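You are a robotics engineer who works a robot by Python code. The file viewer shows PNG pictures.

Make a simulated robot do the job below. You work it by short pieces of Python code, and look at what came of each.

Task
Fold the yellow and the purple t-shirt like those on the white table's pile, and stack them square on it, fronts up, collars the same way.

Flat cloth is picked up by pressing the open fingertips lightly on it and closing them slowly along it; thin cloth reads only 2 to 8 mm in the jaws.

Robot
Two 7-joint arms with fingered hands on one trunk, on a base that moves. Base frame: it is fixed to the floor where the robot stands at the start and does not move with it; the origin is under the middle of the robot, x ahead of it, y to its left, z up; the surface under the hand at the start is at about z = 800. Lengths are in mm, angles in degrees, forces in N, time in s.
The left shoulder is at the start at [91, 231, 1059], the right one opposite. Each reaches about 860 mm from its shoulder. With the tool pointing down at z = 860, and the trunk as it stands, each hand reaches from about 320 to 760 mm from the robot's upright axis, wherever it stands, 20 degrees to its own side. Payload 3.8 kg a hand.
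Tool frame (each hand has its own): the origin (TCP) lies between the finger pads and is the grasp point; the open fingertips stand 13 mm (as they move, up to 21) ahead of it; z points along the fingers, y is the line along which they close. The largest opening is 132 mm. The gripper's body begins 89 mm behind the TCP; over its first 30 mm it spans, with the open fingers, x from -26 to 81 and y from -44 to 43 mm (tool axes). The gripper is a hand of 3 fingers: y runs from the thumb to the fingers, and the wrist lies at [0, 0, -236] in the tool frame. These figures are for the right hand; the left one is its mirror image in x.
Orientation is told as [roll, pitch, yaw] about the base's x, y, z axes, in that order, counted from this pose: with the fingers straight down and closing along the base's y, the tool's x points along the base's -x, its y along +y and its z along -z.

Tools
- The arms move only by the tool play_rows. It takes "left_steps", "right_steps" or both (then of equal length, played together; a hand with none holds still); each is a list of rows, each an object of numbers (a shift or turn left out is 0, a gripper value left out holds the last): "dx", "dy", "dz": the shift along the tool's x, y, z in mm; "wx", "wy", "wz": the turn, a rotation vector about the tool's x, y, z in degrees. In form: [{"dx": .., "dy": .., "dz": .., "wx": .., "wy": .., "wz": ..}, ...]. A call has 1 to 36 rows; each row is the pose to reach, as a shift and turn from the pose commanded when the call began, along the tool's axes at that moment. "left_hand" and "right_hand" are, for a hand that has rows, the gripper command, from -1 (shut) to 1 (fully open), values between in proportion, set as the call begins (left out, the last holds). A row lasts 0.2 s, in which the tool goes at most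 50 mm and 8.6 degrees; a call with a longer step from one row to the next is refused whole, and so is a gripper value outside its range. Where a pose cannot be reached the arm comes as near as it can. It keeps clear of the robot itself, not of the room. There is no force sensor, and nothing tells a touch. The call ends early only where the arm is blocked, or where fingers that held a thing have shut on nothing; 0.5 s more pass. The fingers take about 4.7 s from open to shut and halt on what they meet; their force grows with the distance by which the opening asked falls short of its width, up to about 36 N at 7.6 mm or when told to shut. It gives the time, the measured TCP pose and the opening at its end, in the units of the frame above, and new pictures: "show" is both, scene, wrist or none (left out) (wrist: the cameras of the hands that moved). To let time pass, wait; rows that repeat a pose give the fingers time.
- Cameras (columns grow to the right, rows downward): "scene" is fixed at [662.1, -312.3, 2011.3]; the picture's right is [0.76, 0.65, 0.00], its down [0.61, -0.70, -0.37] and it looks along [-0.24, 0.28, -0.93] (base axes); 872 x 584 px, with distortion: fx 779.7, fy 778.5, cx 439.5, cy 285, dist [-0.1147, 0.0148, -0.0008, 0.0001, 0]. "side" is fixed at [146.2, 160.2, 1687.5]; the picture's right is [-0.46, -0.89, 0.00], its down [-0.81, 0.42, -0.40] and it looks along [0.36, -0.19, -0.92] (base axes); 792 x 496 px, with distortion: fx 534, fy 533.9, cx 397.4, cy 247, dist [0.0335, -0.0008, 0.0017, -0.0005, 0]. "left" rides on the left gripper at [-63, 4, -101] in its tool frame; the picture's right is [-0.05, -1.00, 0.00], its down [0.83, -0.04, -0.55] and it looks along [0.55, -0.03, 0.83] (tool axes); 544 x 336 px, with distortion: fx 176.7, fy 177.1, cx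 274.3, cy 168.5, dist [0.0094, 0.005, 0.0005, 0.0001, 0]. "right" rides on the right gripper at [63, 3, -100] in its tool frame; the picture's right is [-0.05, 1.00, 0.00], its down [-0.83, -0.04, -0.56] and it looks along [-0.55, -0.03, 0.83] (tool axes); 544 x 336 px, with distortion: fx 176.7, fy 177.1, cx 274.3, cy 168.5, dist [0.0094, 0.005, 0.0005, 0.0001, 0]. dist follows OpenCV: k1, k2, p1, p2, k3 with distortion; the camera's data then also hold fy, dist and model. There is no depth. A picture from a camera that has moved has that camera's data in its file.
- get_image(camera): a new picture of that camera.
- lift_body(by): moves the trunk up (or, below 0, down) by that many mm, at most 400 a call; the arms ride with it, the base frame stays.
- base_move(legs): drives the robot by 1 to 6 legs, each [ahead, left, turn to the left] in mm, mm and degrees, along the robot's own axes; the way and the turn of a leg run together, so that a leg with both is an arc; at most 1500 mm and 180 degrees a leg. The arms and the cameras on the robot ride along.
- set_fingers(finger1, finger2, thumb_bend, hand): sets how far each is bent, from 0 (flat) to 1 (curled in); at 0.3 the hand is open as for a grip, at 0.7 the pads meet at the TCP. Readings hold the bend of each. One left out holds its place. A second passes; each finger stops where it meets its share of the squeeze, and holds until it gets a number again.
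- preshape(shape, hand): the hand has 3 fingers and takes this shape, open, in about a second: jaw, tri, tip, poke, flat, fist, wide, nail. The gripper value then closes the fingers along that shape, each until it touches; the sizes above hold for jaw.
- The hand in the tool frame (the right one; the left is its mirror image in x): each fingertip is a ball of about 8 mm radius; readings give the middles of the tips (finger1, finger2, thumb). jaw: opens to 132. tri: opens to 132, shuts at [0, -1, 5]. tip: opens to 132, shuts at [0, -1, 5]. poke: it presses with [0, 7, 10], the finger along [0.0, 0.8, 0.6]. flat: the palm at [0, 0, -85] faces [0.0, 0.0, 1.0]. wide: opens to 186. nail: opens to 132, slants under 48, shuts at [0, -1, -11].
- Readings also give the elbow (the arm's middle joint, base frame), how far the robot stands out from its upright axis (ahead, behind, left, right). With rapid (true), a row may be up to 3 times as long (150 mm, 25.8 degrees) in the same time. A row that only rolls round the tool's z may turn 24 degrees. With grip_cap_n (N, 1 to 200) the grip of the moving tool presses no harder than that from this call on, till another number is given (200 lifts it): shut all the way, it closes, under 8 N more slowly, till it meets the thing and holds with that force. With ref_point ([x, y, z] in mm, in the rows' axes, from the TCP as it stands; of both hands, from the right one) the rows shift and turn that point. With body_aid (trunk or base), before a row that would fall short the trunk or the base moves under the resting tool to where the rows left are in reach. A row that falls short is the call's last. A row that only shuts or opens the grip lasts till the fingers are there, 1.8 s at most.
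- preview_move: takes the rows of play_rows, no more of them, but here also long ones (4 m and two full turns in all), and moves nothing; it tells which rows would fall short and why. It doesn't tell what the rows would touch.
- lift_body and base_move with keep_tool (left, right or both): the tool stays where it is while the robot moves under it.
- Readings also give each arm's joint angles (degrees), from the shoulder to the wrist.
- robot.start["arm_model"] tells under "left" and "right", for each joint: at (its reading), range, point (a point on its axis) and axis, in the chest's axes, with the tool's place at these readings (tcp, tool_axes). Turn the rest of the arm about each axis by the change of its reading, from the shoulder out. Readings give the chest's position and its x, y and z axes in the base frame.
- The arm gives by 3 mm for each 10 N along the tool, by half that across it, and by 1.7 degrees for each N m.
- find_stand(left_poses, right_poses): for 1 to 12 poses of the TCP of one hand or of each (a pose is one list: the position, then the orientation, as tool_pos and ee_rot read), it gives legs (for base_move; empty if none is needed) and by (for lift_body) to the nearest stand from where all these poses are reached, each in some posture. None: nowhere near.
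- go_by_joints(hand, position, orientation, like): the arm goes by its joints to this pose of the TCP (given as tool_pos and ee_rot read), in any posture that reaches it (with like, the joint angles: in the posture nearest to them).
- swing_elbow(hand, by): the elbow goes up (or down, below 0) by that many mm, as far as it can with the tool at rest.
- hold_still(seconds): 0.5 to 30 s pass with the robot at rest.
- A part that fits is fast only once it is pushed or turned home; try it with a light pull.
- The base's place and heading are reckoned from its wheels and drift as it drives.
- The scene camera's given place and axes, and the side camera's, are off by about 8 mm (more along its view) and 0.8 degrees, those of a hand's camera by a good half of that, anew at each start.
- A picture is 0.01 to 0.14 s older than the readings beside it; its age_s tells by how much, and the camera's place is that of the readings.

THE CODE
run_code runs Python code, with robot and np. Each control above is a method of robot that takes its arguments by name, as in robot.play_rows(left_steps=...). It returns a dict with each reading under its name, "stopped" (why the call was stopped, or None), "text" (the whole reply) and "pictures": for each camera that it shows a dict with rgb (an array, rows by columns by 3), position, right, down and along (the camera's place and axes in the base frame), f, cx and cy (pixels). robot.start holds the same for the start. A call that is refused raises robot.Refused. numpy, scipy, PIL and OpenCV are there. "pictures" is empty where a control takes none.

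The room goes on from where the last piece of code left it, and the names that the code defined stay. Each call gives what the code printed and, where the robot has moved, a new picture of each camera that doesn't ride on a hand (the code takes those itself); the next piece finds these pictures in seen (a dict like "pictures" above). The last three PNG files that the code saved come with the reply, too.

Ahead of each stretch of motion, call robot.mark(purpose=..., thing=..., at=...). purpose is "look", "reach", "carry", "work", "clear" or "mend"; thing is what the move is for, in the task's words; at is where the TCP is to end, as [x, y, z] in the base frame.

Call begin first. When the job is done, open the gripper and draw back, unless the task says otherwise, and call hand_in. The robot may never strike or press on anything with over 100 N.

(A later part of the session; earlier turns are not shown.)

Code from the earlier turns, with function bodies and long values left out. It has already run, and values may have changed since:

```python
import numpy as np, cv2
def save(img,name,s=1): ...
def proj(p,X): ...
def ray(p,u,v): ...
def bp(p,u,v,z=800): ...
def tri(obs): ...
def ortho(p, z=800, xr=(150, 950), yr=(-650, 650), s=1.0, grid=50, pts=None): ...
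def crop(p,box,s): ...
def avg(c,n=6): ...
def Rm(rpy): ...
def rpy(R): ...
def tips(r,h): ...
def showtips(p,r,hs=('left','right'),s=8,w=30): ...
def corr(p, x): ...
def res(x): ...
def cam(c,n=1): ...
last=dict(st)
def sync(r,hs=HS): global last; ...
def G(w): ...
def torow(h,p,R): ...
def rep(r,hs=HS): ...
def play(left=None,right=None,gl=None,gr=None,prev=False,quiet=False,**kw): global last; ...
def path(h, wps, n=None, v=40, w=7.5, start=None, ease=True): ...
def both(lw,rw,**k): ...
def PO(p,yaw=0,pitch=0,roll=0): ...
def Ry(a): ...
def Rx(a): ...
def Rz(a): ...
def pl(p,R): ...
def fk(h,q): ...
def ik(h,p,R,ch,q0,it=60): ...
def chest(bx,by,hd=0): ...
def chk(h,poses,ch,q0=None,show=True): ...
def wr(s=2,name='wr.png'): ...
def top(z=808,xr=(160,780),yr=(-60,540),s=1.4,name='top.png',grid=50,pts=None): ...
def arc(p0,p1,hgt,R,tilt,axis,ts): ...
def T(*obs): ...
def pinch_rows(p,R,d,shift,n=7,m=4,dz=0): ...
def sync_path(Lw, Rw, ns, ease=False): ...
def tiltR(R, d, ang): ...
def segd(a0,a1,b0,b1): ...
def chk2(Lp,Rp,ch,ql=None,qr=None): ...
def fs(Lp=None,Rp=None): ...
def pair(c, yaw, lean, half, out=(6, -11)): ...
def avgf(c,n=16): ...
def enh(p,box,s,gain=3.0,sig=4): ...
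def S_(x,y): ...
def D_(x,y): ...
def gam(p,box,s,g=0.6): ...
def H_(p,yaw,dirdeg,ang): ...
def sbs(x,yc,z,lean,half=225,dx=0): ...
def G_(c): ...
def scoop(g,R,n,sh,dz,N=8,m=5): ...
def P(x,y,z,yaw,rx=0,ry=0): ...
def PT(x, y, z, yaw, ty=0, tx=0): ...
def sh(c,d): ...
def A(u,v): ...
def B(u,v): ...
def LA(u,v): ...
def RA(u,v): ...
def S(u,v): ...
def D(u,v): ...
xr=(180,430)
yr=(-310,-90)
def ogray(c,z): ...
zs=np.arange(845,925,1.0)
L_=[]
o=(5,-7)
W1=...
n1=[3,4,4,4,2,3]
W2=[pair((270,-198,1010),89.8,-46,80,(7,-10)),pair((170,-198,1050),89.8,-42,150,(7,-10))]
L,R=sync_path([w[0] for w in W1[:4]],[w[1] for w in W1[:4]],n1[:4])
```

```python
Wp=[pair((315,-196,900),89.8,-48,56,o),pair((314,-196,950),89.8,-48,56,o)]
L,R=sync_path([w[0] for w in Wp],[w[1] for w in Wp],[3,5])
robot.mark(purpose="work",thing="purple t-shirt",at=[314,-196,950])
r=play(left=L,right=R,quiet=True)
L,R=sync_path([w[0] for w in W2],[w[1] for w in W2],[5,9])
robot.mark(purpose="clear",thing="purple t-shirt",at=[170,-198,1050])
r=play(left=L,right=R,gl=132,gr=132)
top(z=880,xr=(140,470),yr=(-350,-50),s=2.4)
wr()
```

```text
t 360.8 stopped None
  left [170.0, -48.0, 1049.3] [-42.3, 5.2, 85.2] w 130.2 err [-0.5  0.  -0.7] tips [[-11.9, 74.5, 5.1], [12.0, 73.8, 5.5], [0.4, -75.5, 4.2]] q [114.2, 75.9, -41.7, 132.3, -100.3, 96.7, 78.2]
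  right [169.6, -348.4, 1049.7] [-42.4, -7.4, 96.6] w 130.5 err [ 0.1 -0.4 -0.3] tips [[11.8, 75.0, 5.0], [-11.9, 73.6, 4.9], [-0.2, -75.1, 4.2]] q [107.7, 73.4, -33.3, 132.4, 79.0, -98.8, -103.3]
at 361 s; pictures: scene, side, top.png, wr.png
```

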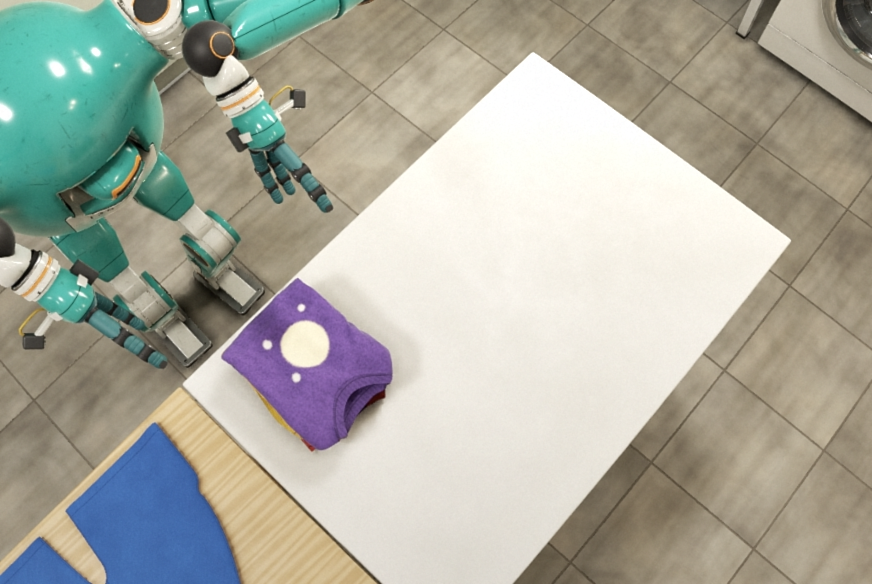

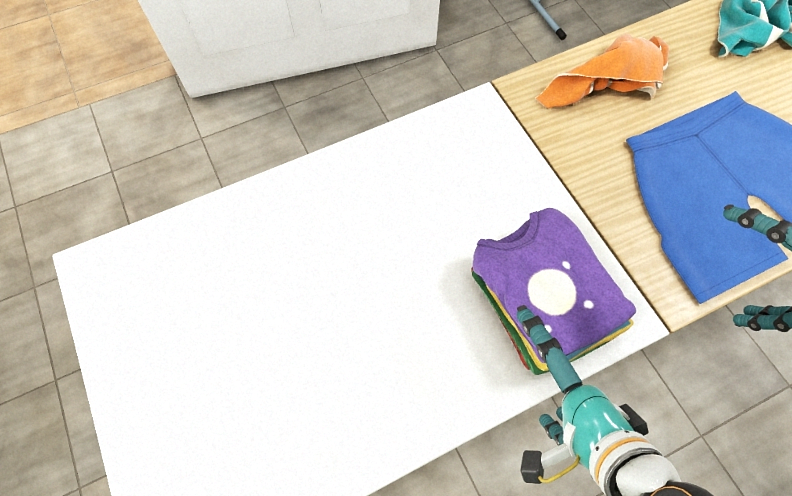

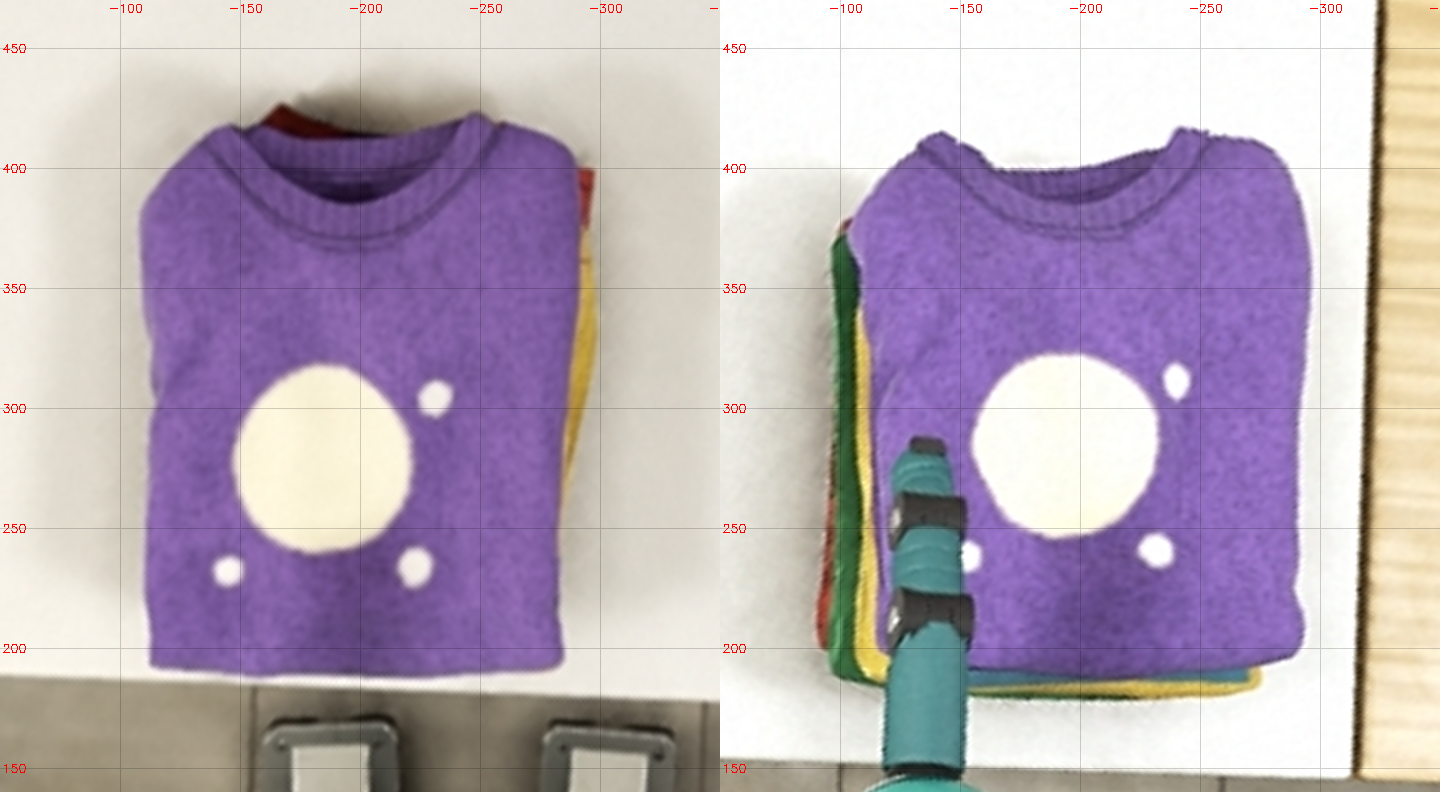

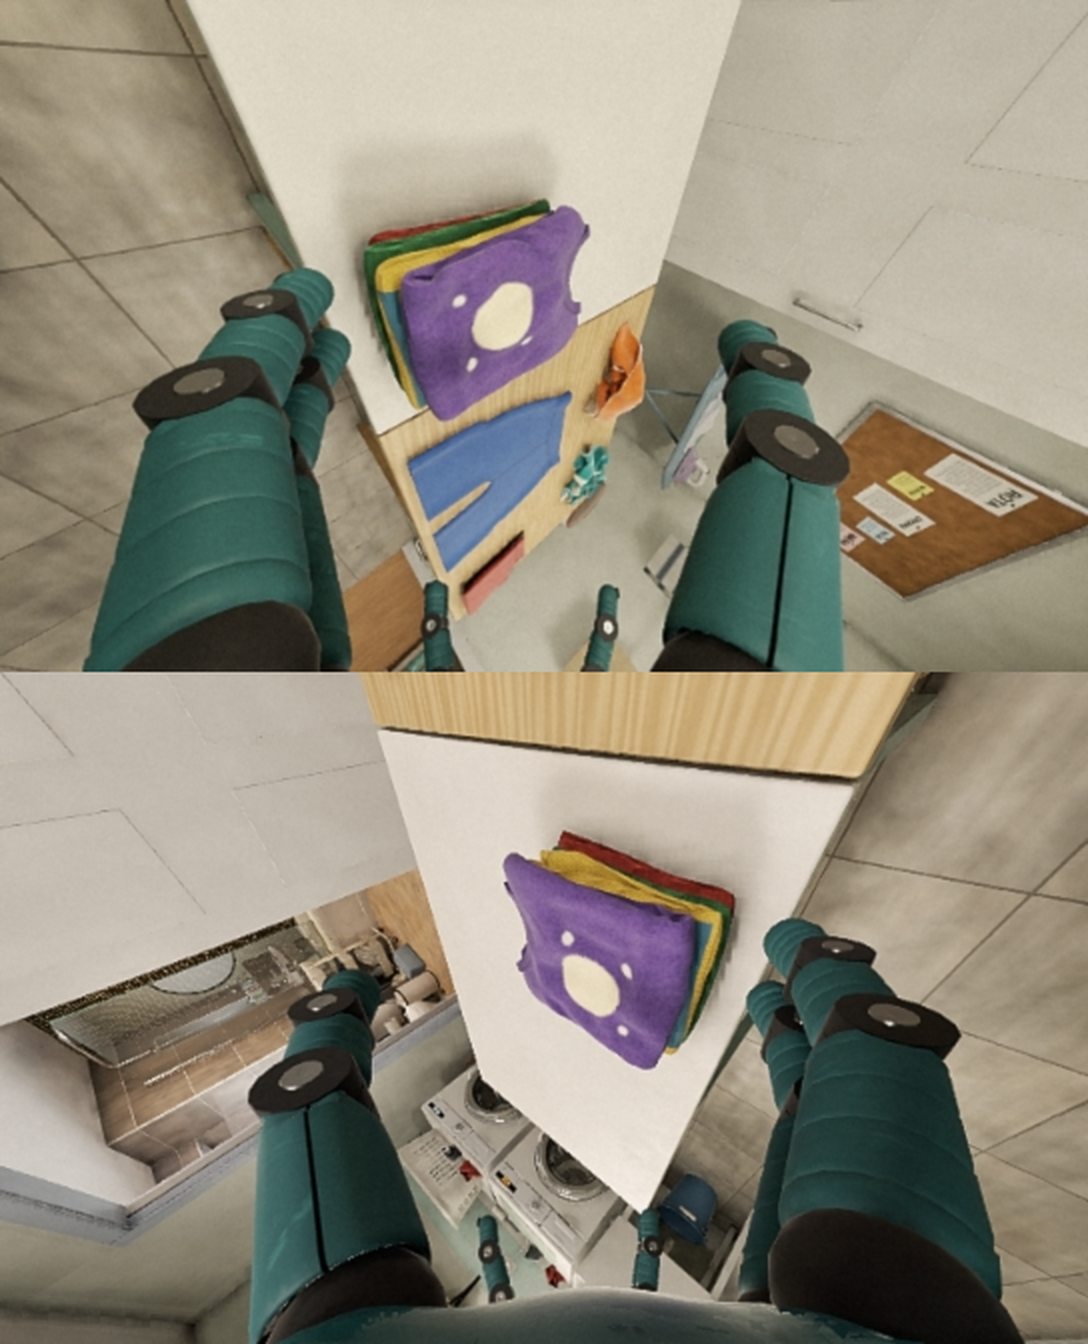

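```python
p,q=avgf('scene',16),avgf('side',16)
C=[]
for z in zs:
    a,b=ogray(p,z),ogray(q,z); bl=lambda x: cv2.GaussianBlur(x,(0,0),7)
    C.append(bl(a*b)/np.sqrt(bl(a*a)*bl(b*b)+1e-6))
C=np.array(C); Z=zs[C.argmax(0)]; M=C.max(0)
for x in range(390,195,-30):
    print(x,' ',' '.join('%3d/%02d'%(Z[int(xr[1]-x),int(yr[1]-y)],100*M[int(xr[1]-x),int(yr[1]-y)]) for y in range(-140,-290,-20)))
s0=robot.start['pictures']
print(s0.keys())
save(np.vstack([np.hstack([s0['scene']['rgb'],p['rgb']]),np.pad(np.hstack([s0['side']['rgb'],q['rgb']]),((0,0),(0,160),(0,0)))]),'cmp.png')
l,r_=avgf('left',6),avgf('right',6)
save(np.hstack([gam(l,(170,85,310,225),5,0.75),gam(r_,(240,68,380,208),5,0.75)]),'z2.png')
```

```text
390   882/53 859/48 879/57 877/54 880/71 879/77 887/53 871/22
360   894/62 892/42 893/59 893/42 891/61 894/68 895/76 917/18
330   897/78 896/68 891/77 895/59 898/85 896/75 896/74 890/40
300   897/79 897/95 889/90 897/79 899/87 894/82 895/81 893/28
270   895/22 897/85 895/75 899/87 898/86 895/71 896/82 891/69
240   906/16 895/74 896/68 895/72 895/80 895/75 897/74 894/70
210   871/30 897/52 897/44 894/43 895/55 896/50 896/38 895/66
dict_keys(['scene', 'right', 'left', 'side'])
at 361 s; pictures: cmp.png, z2.png
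```

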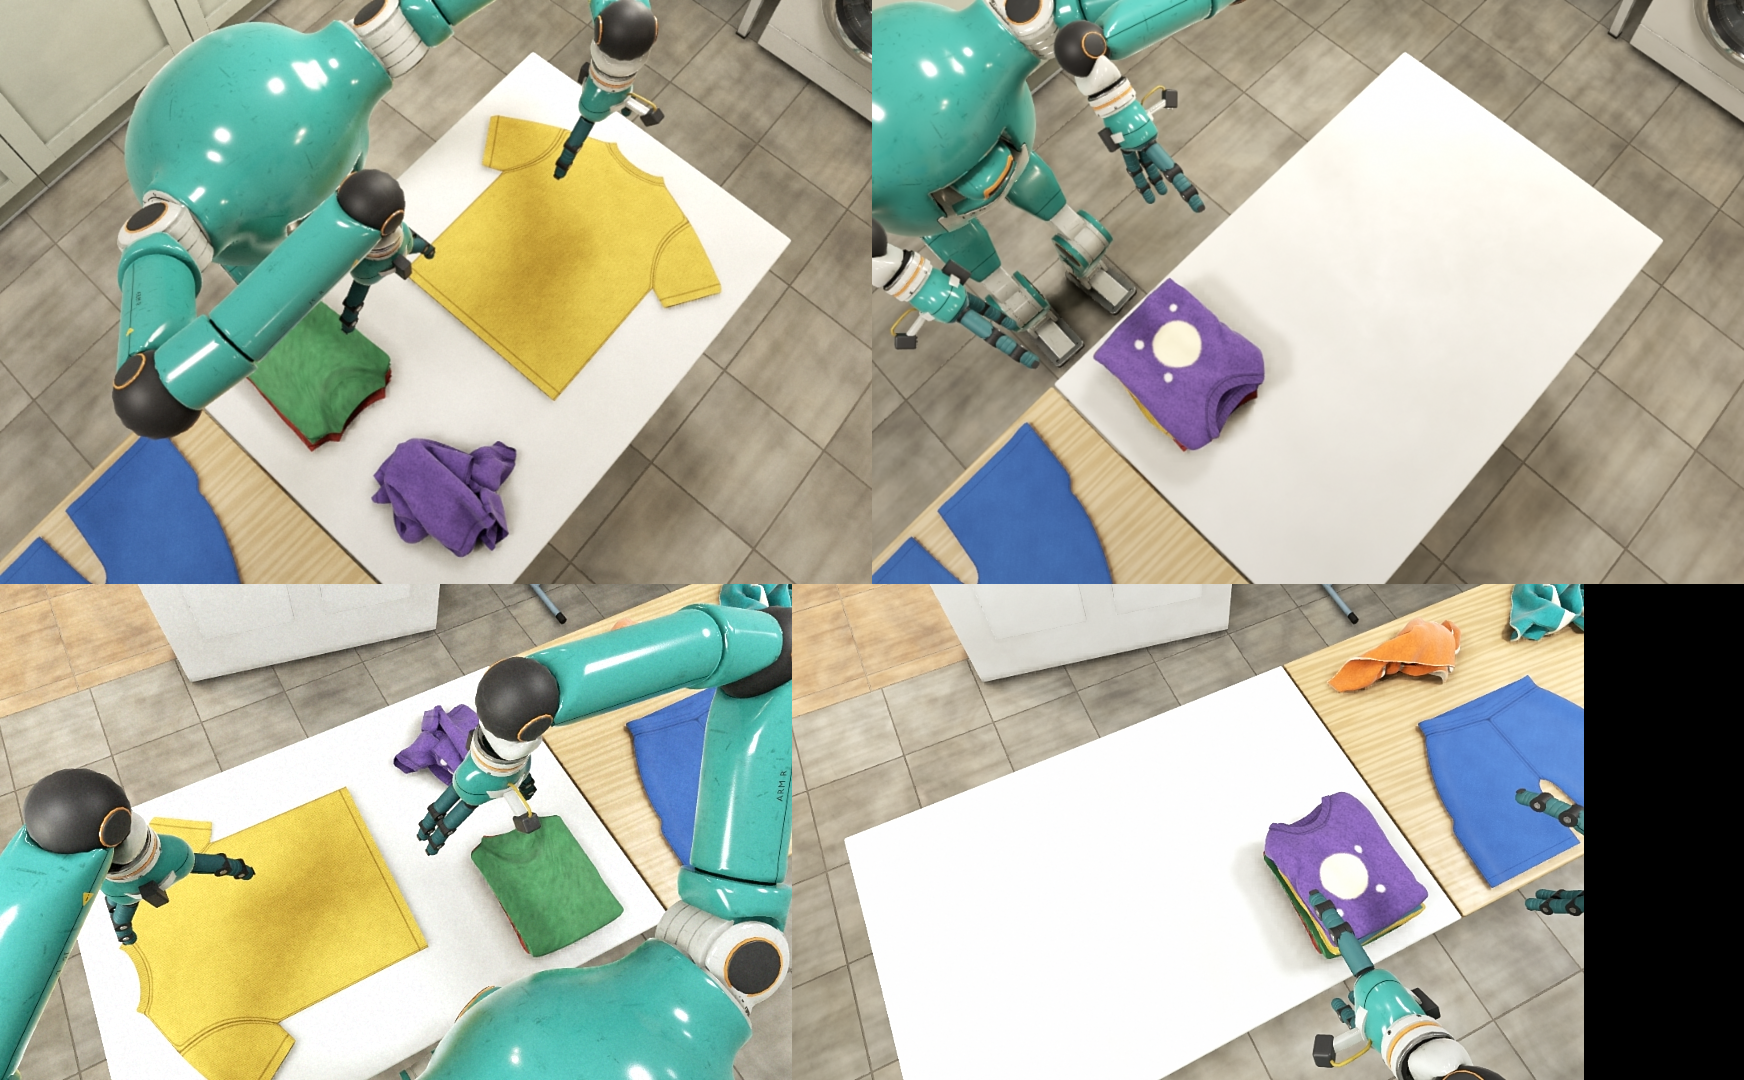

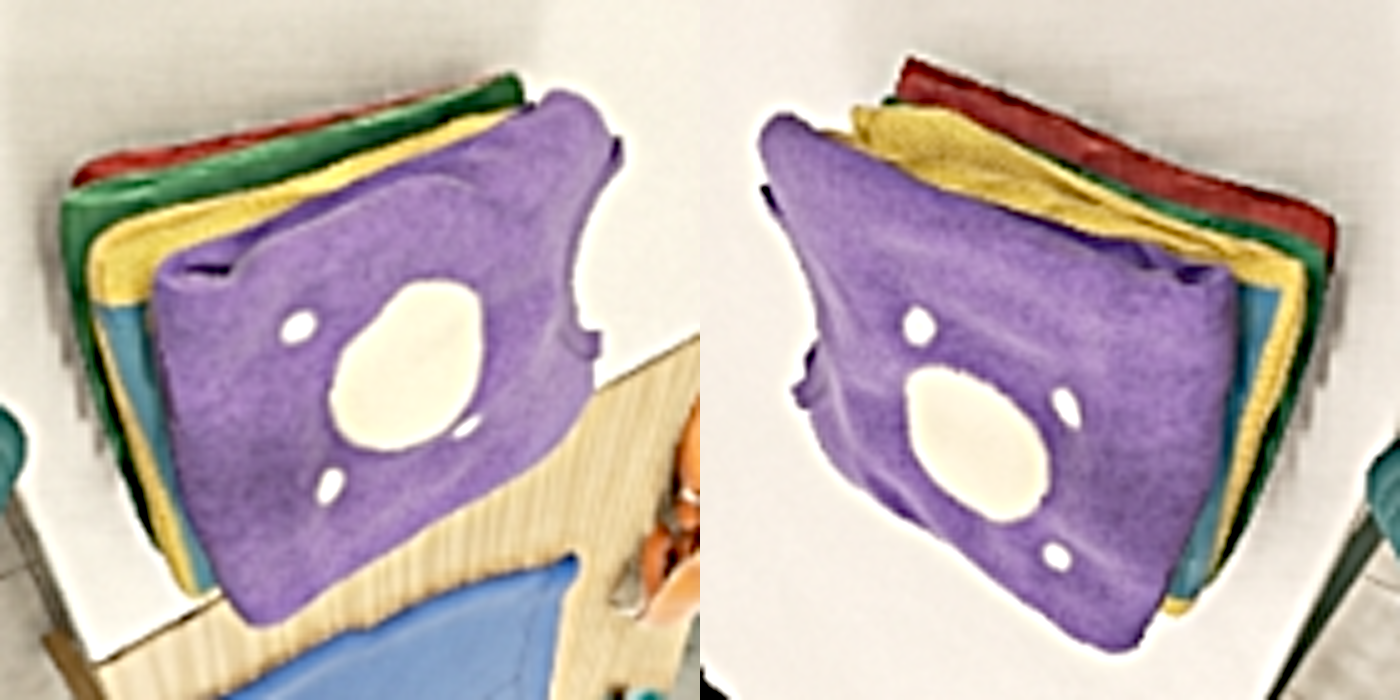

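Request:
hand_in()

```text
Handed in.
```

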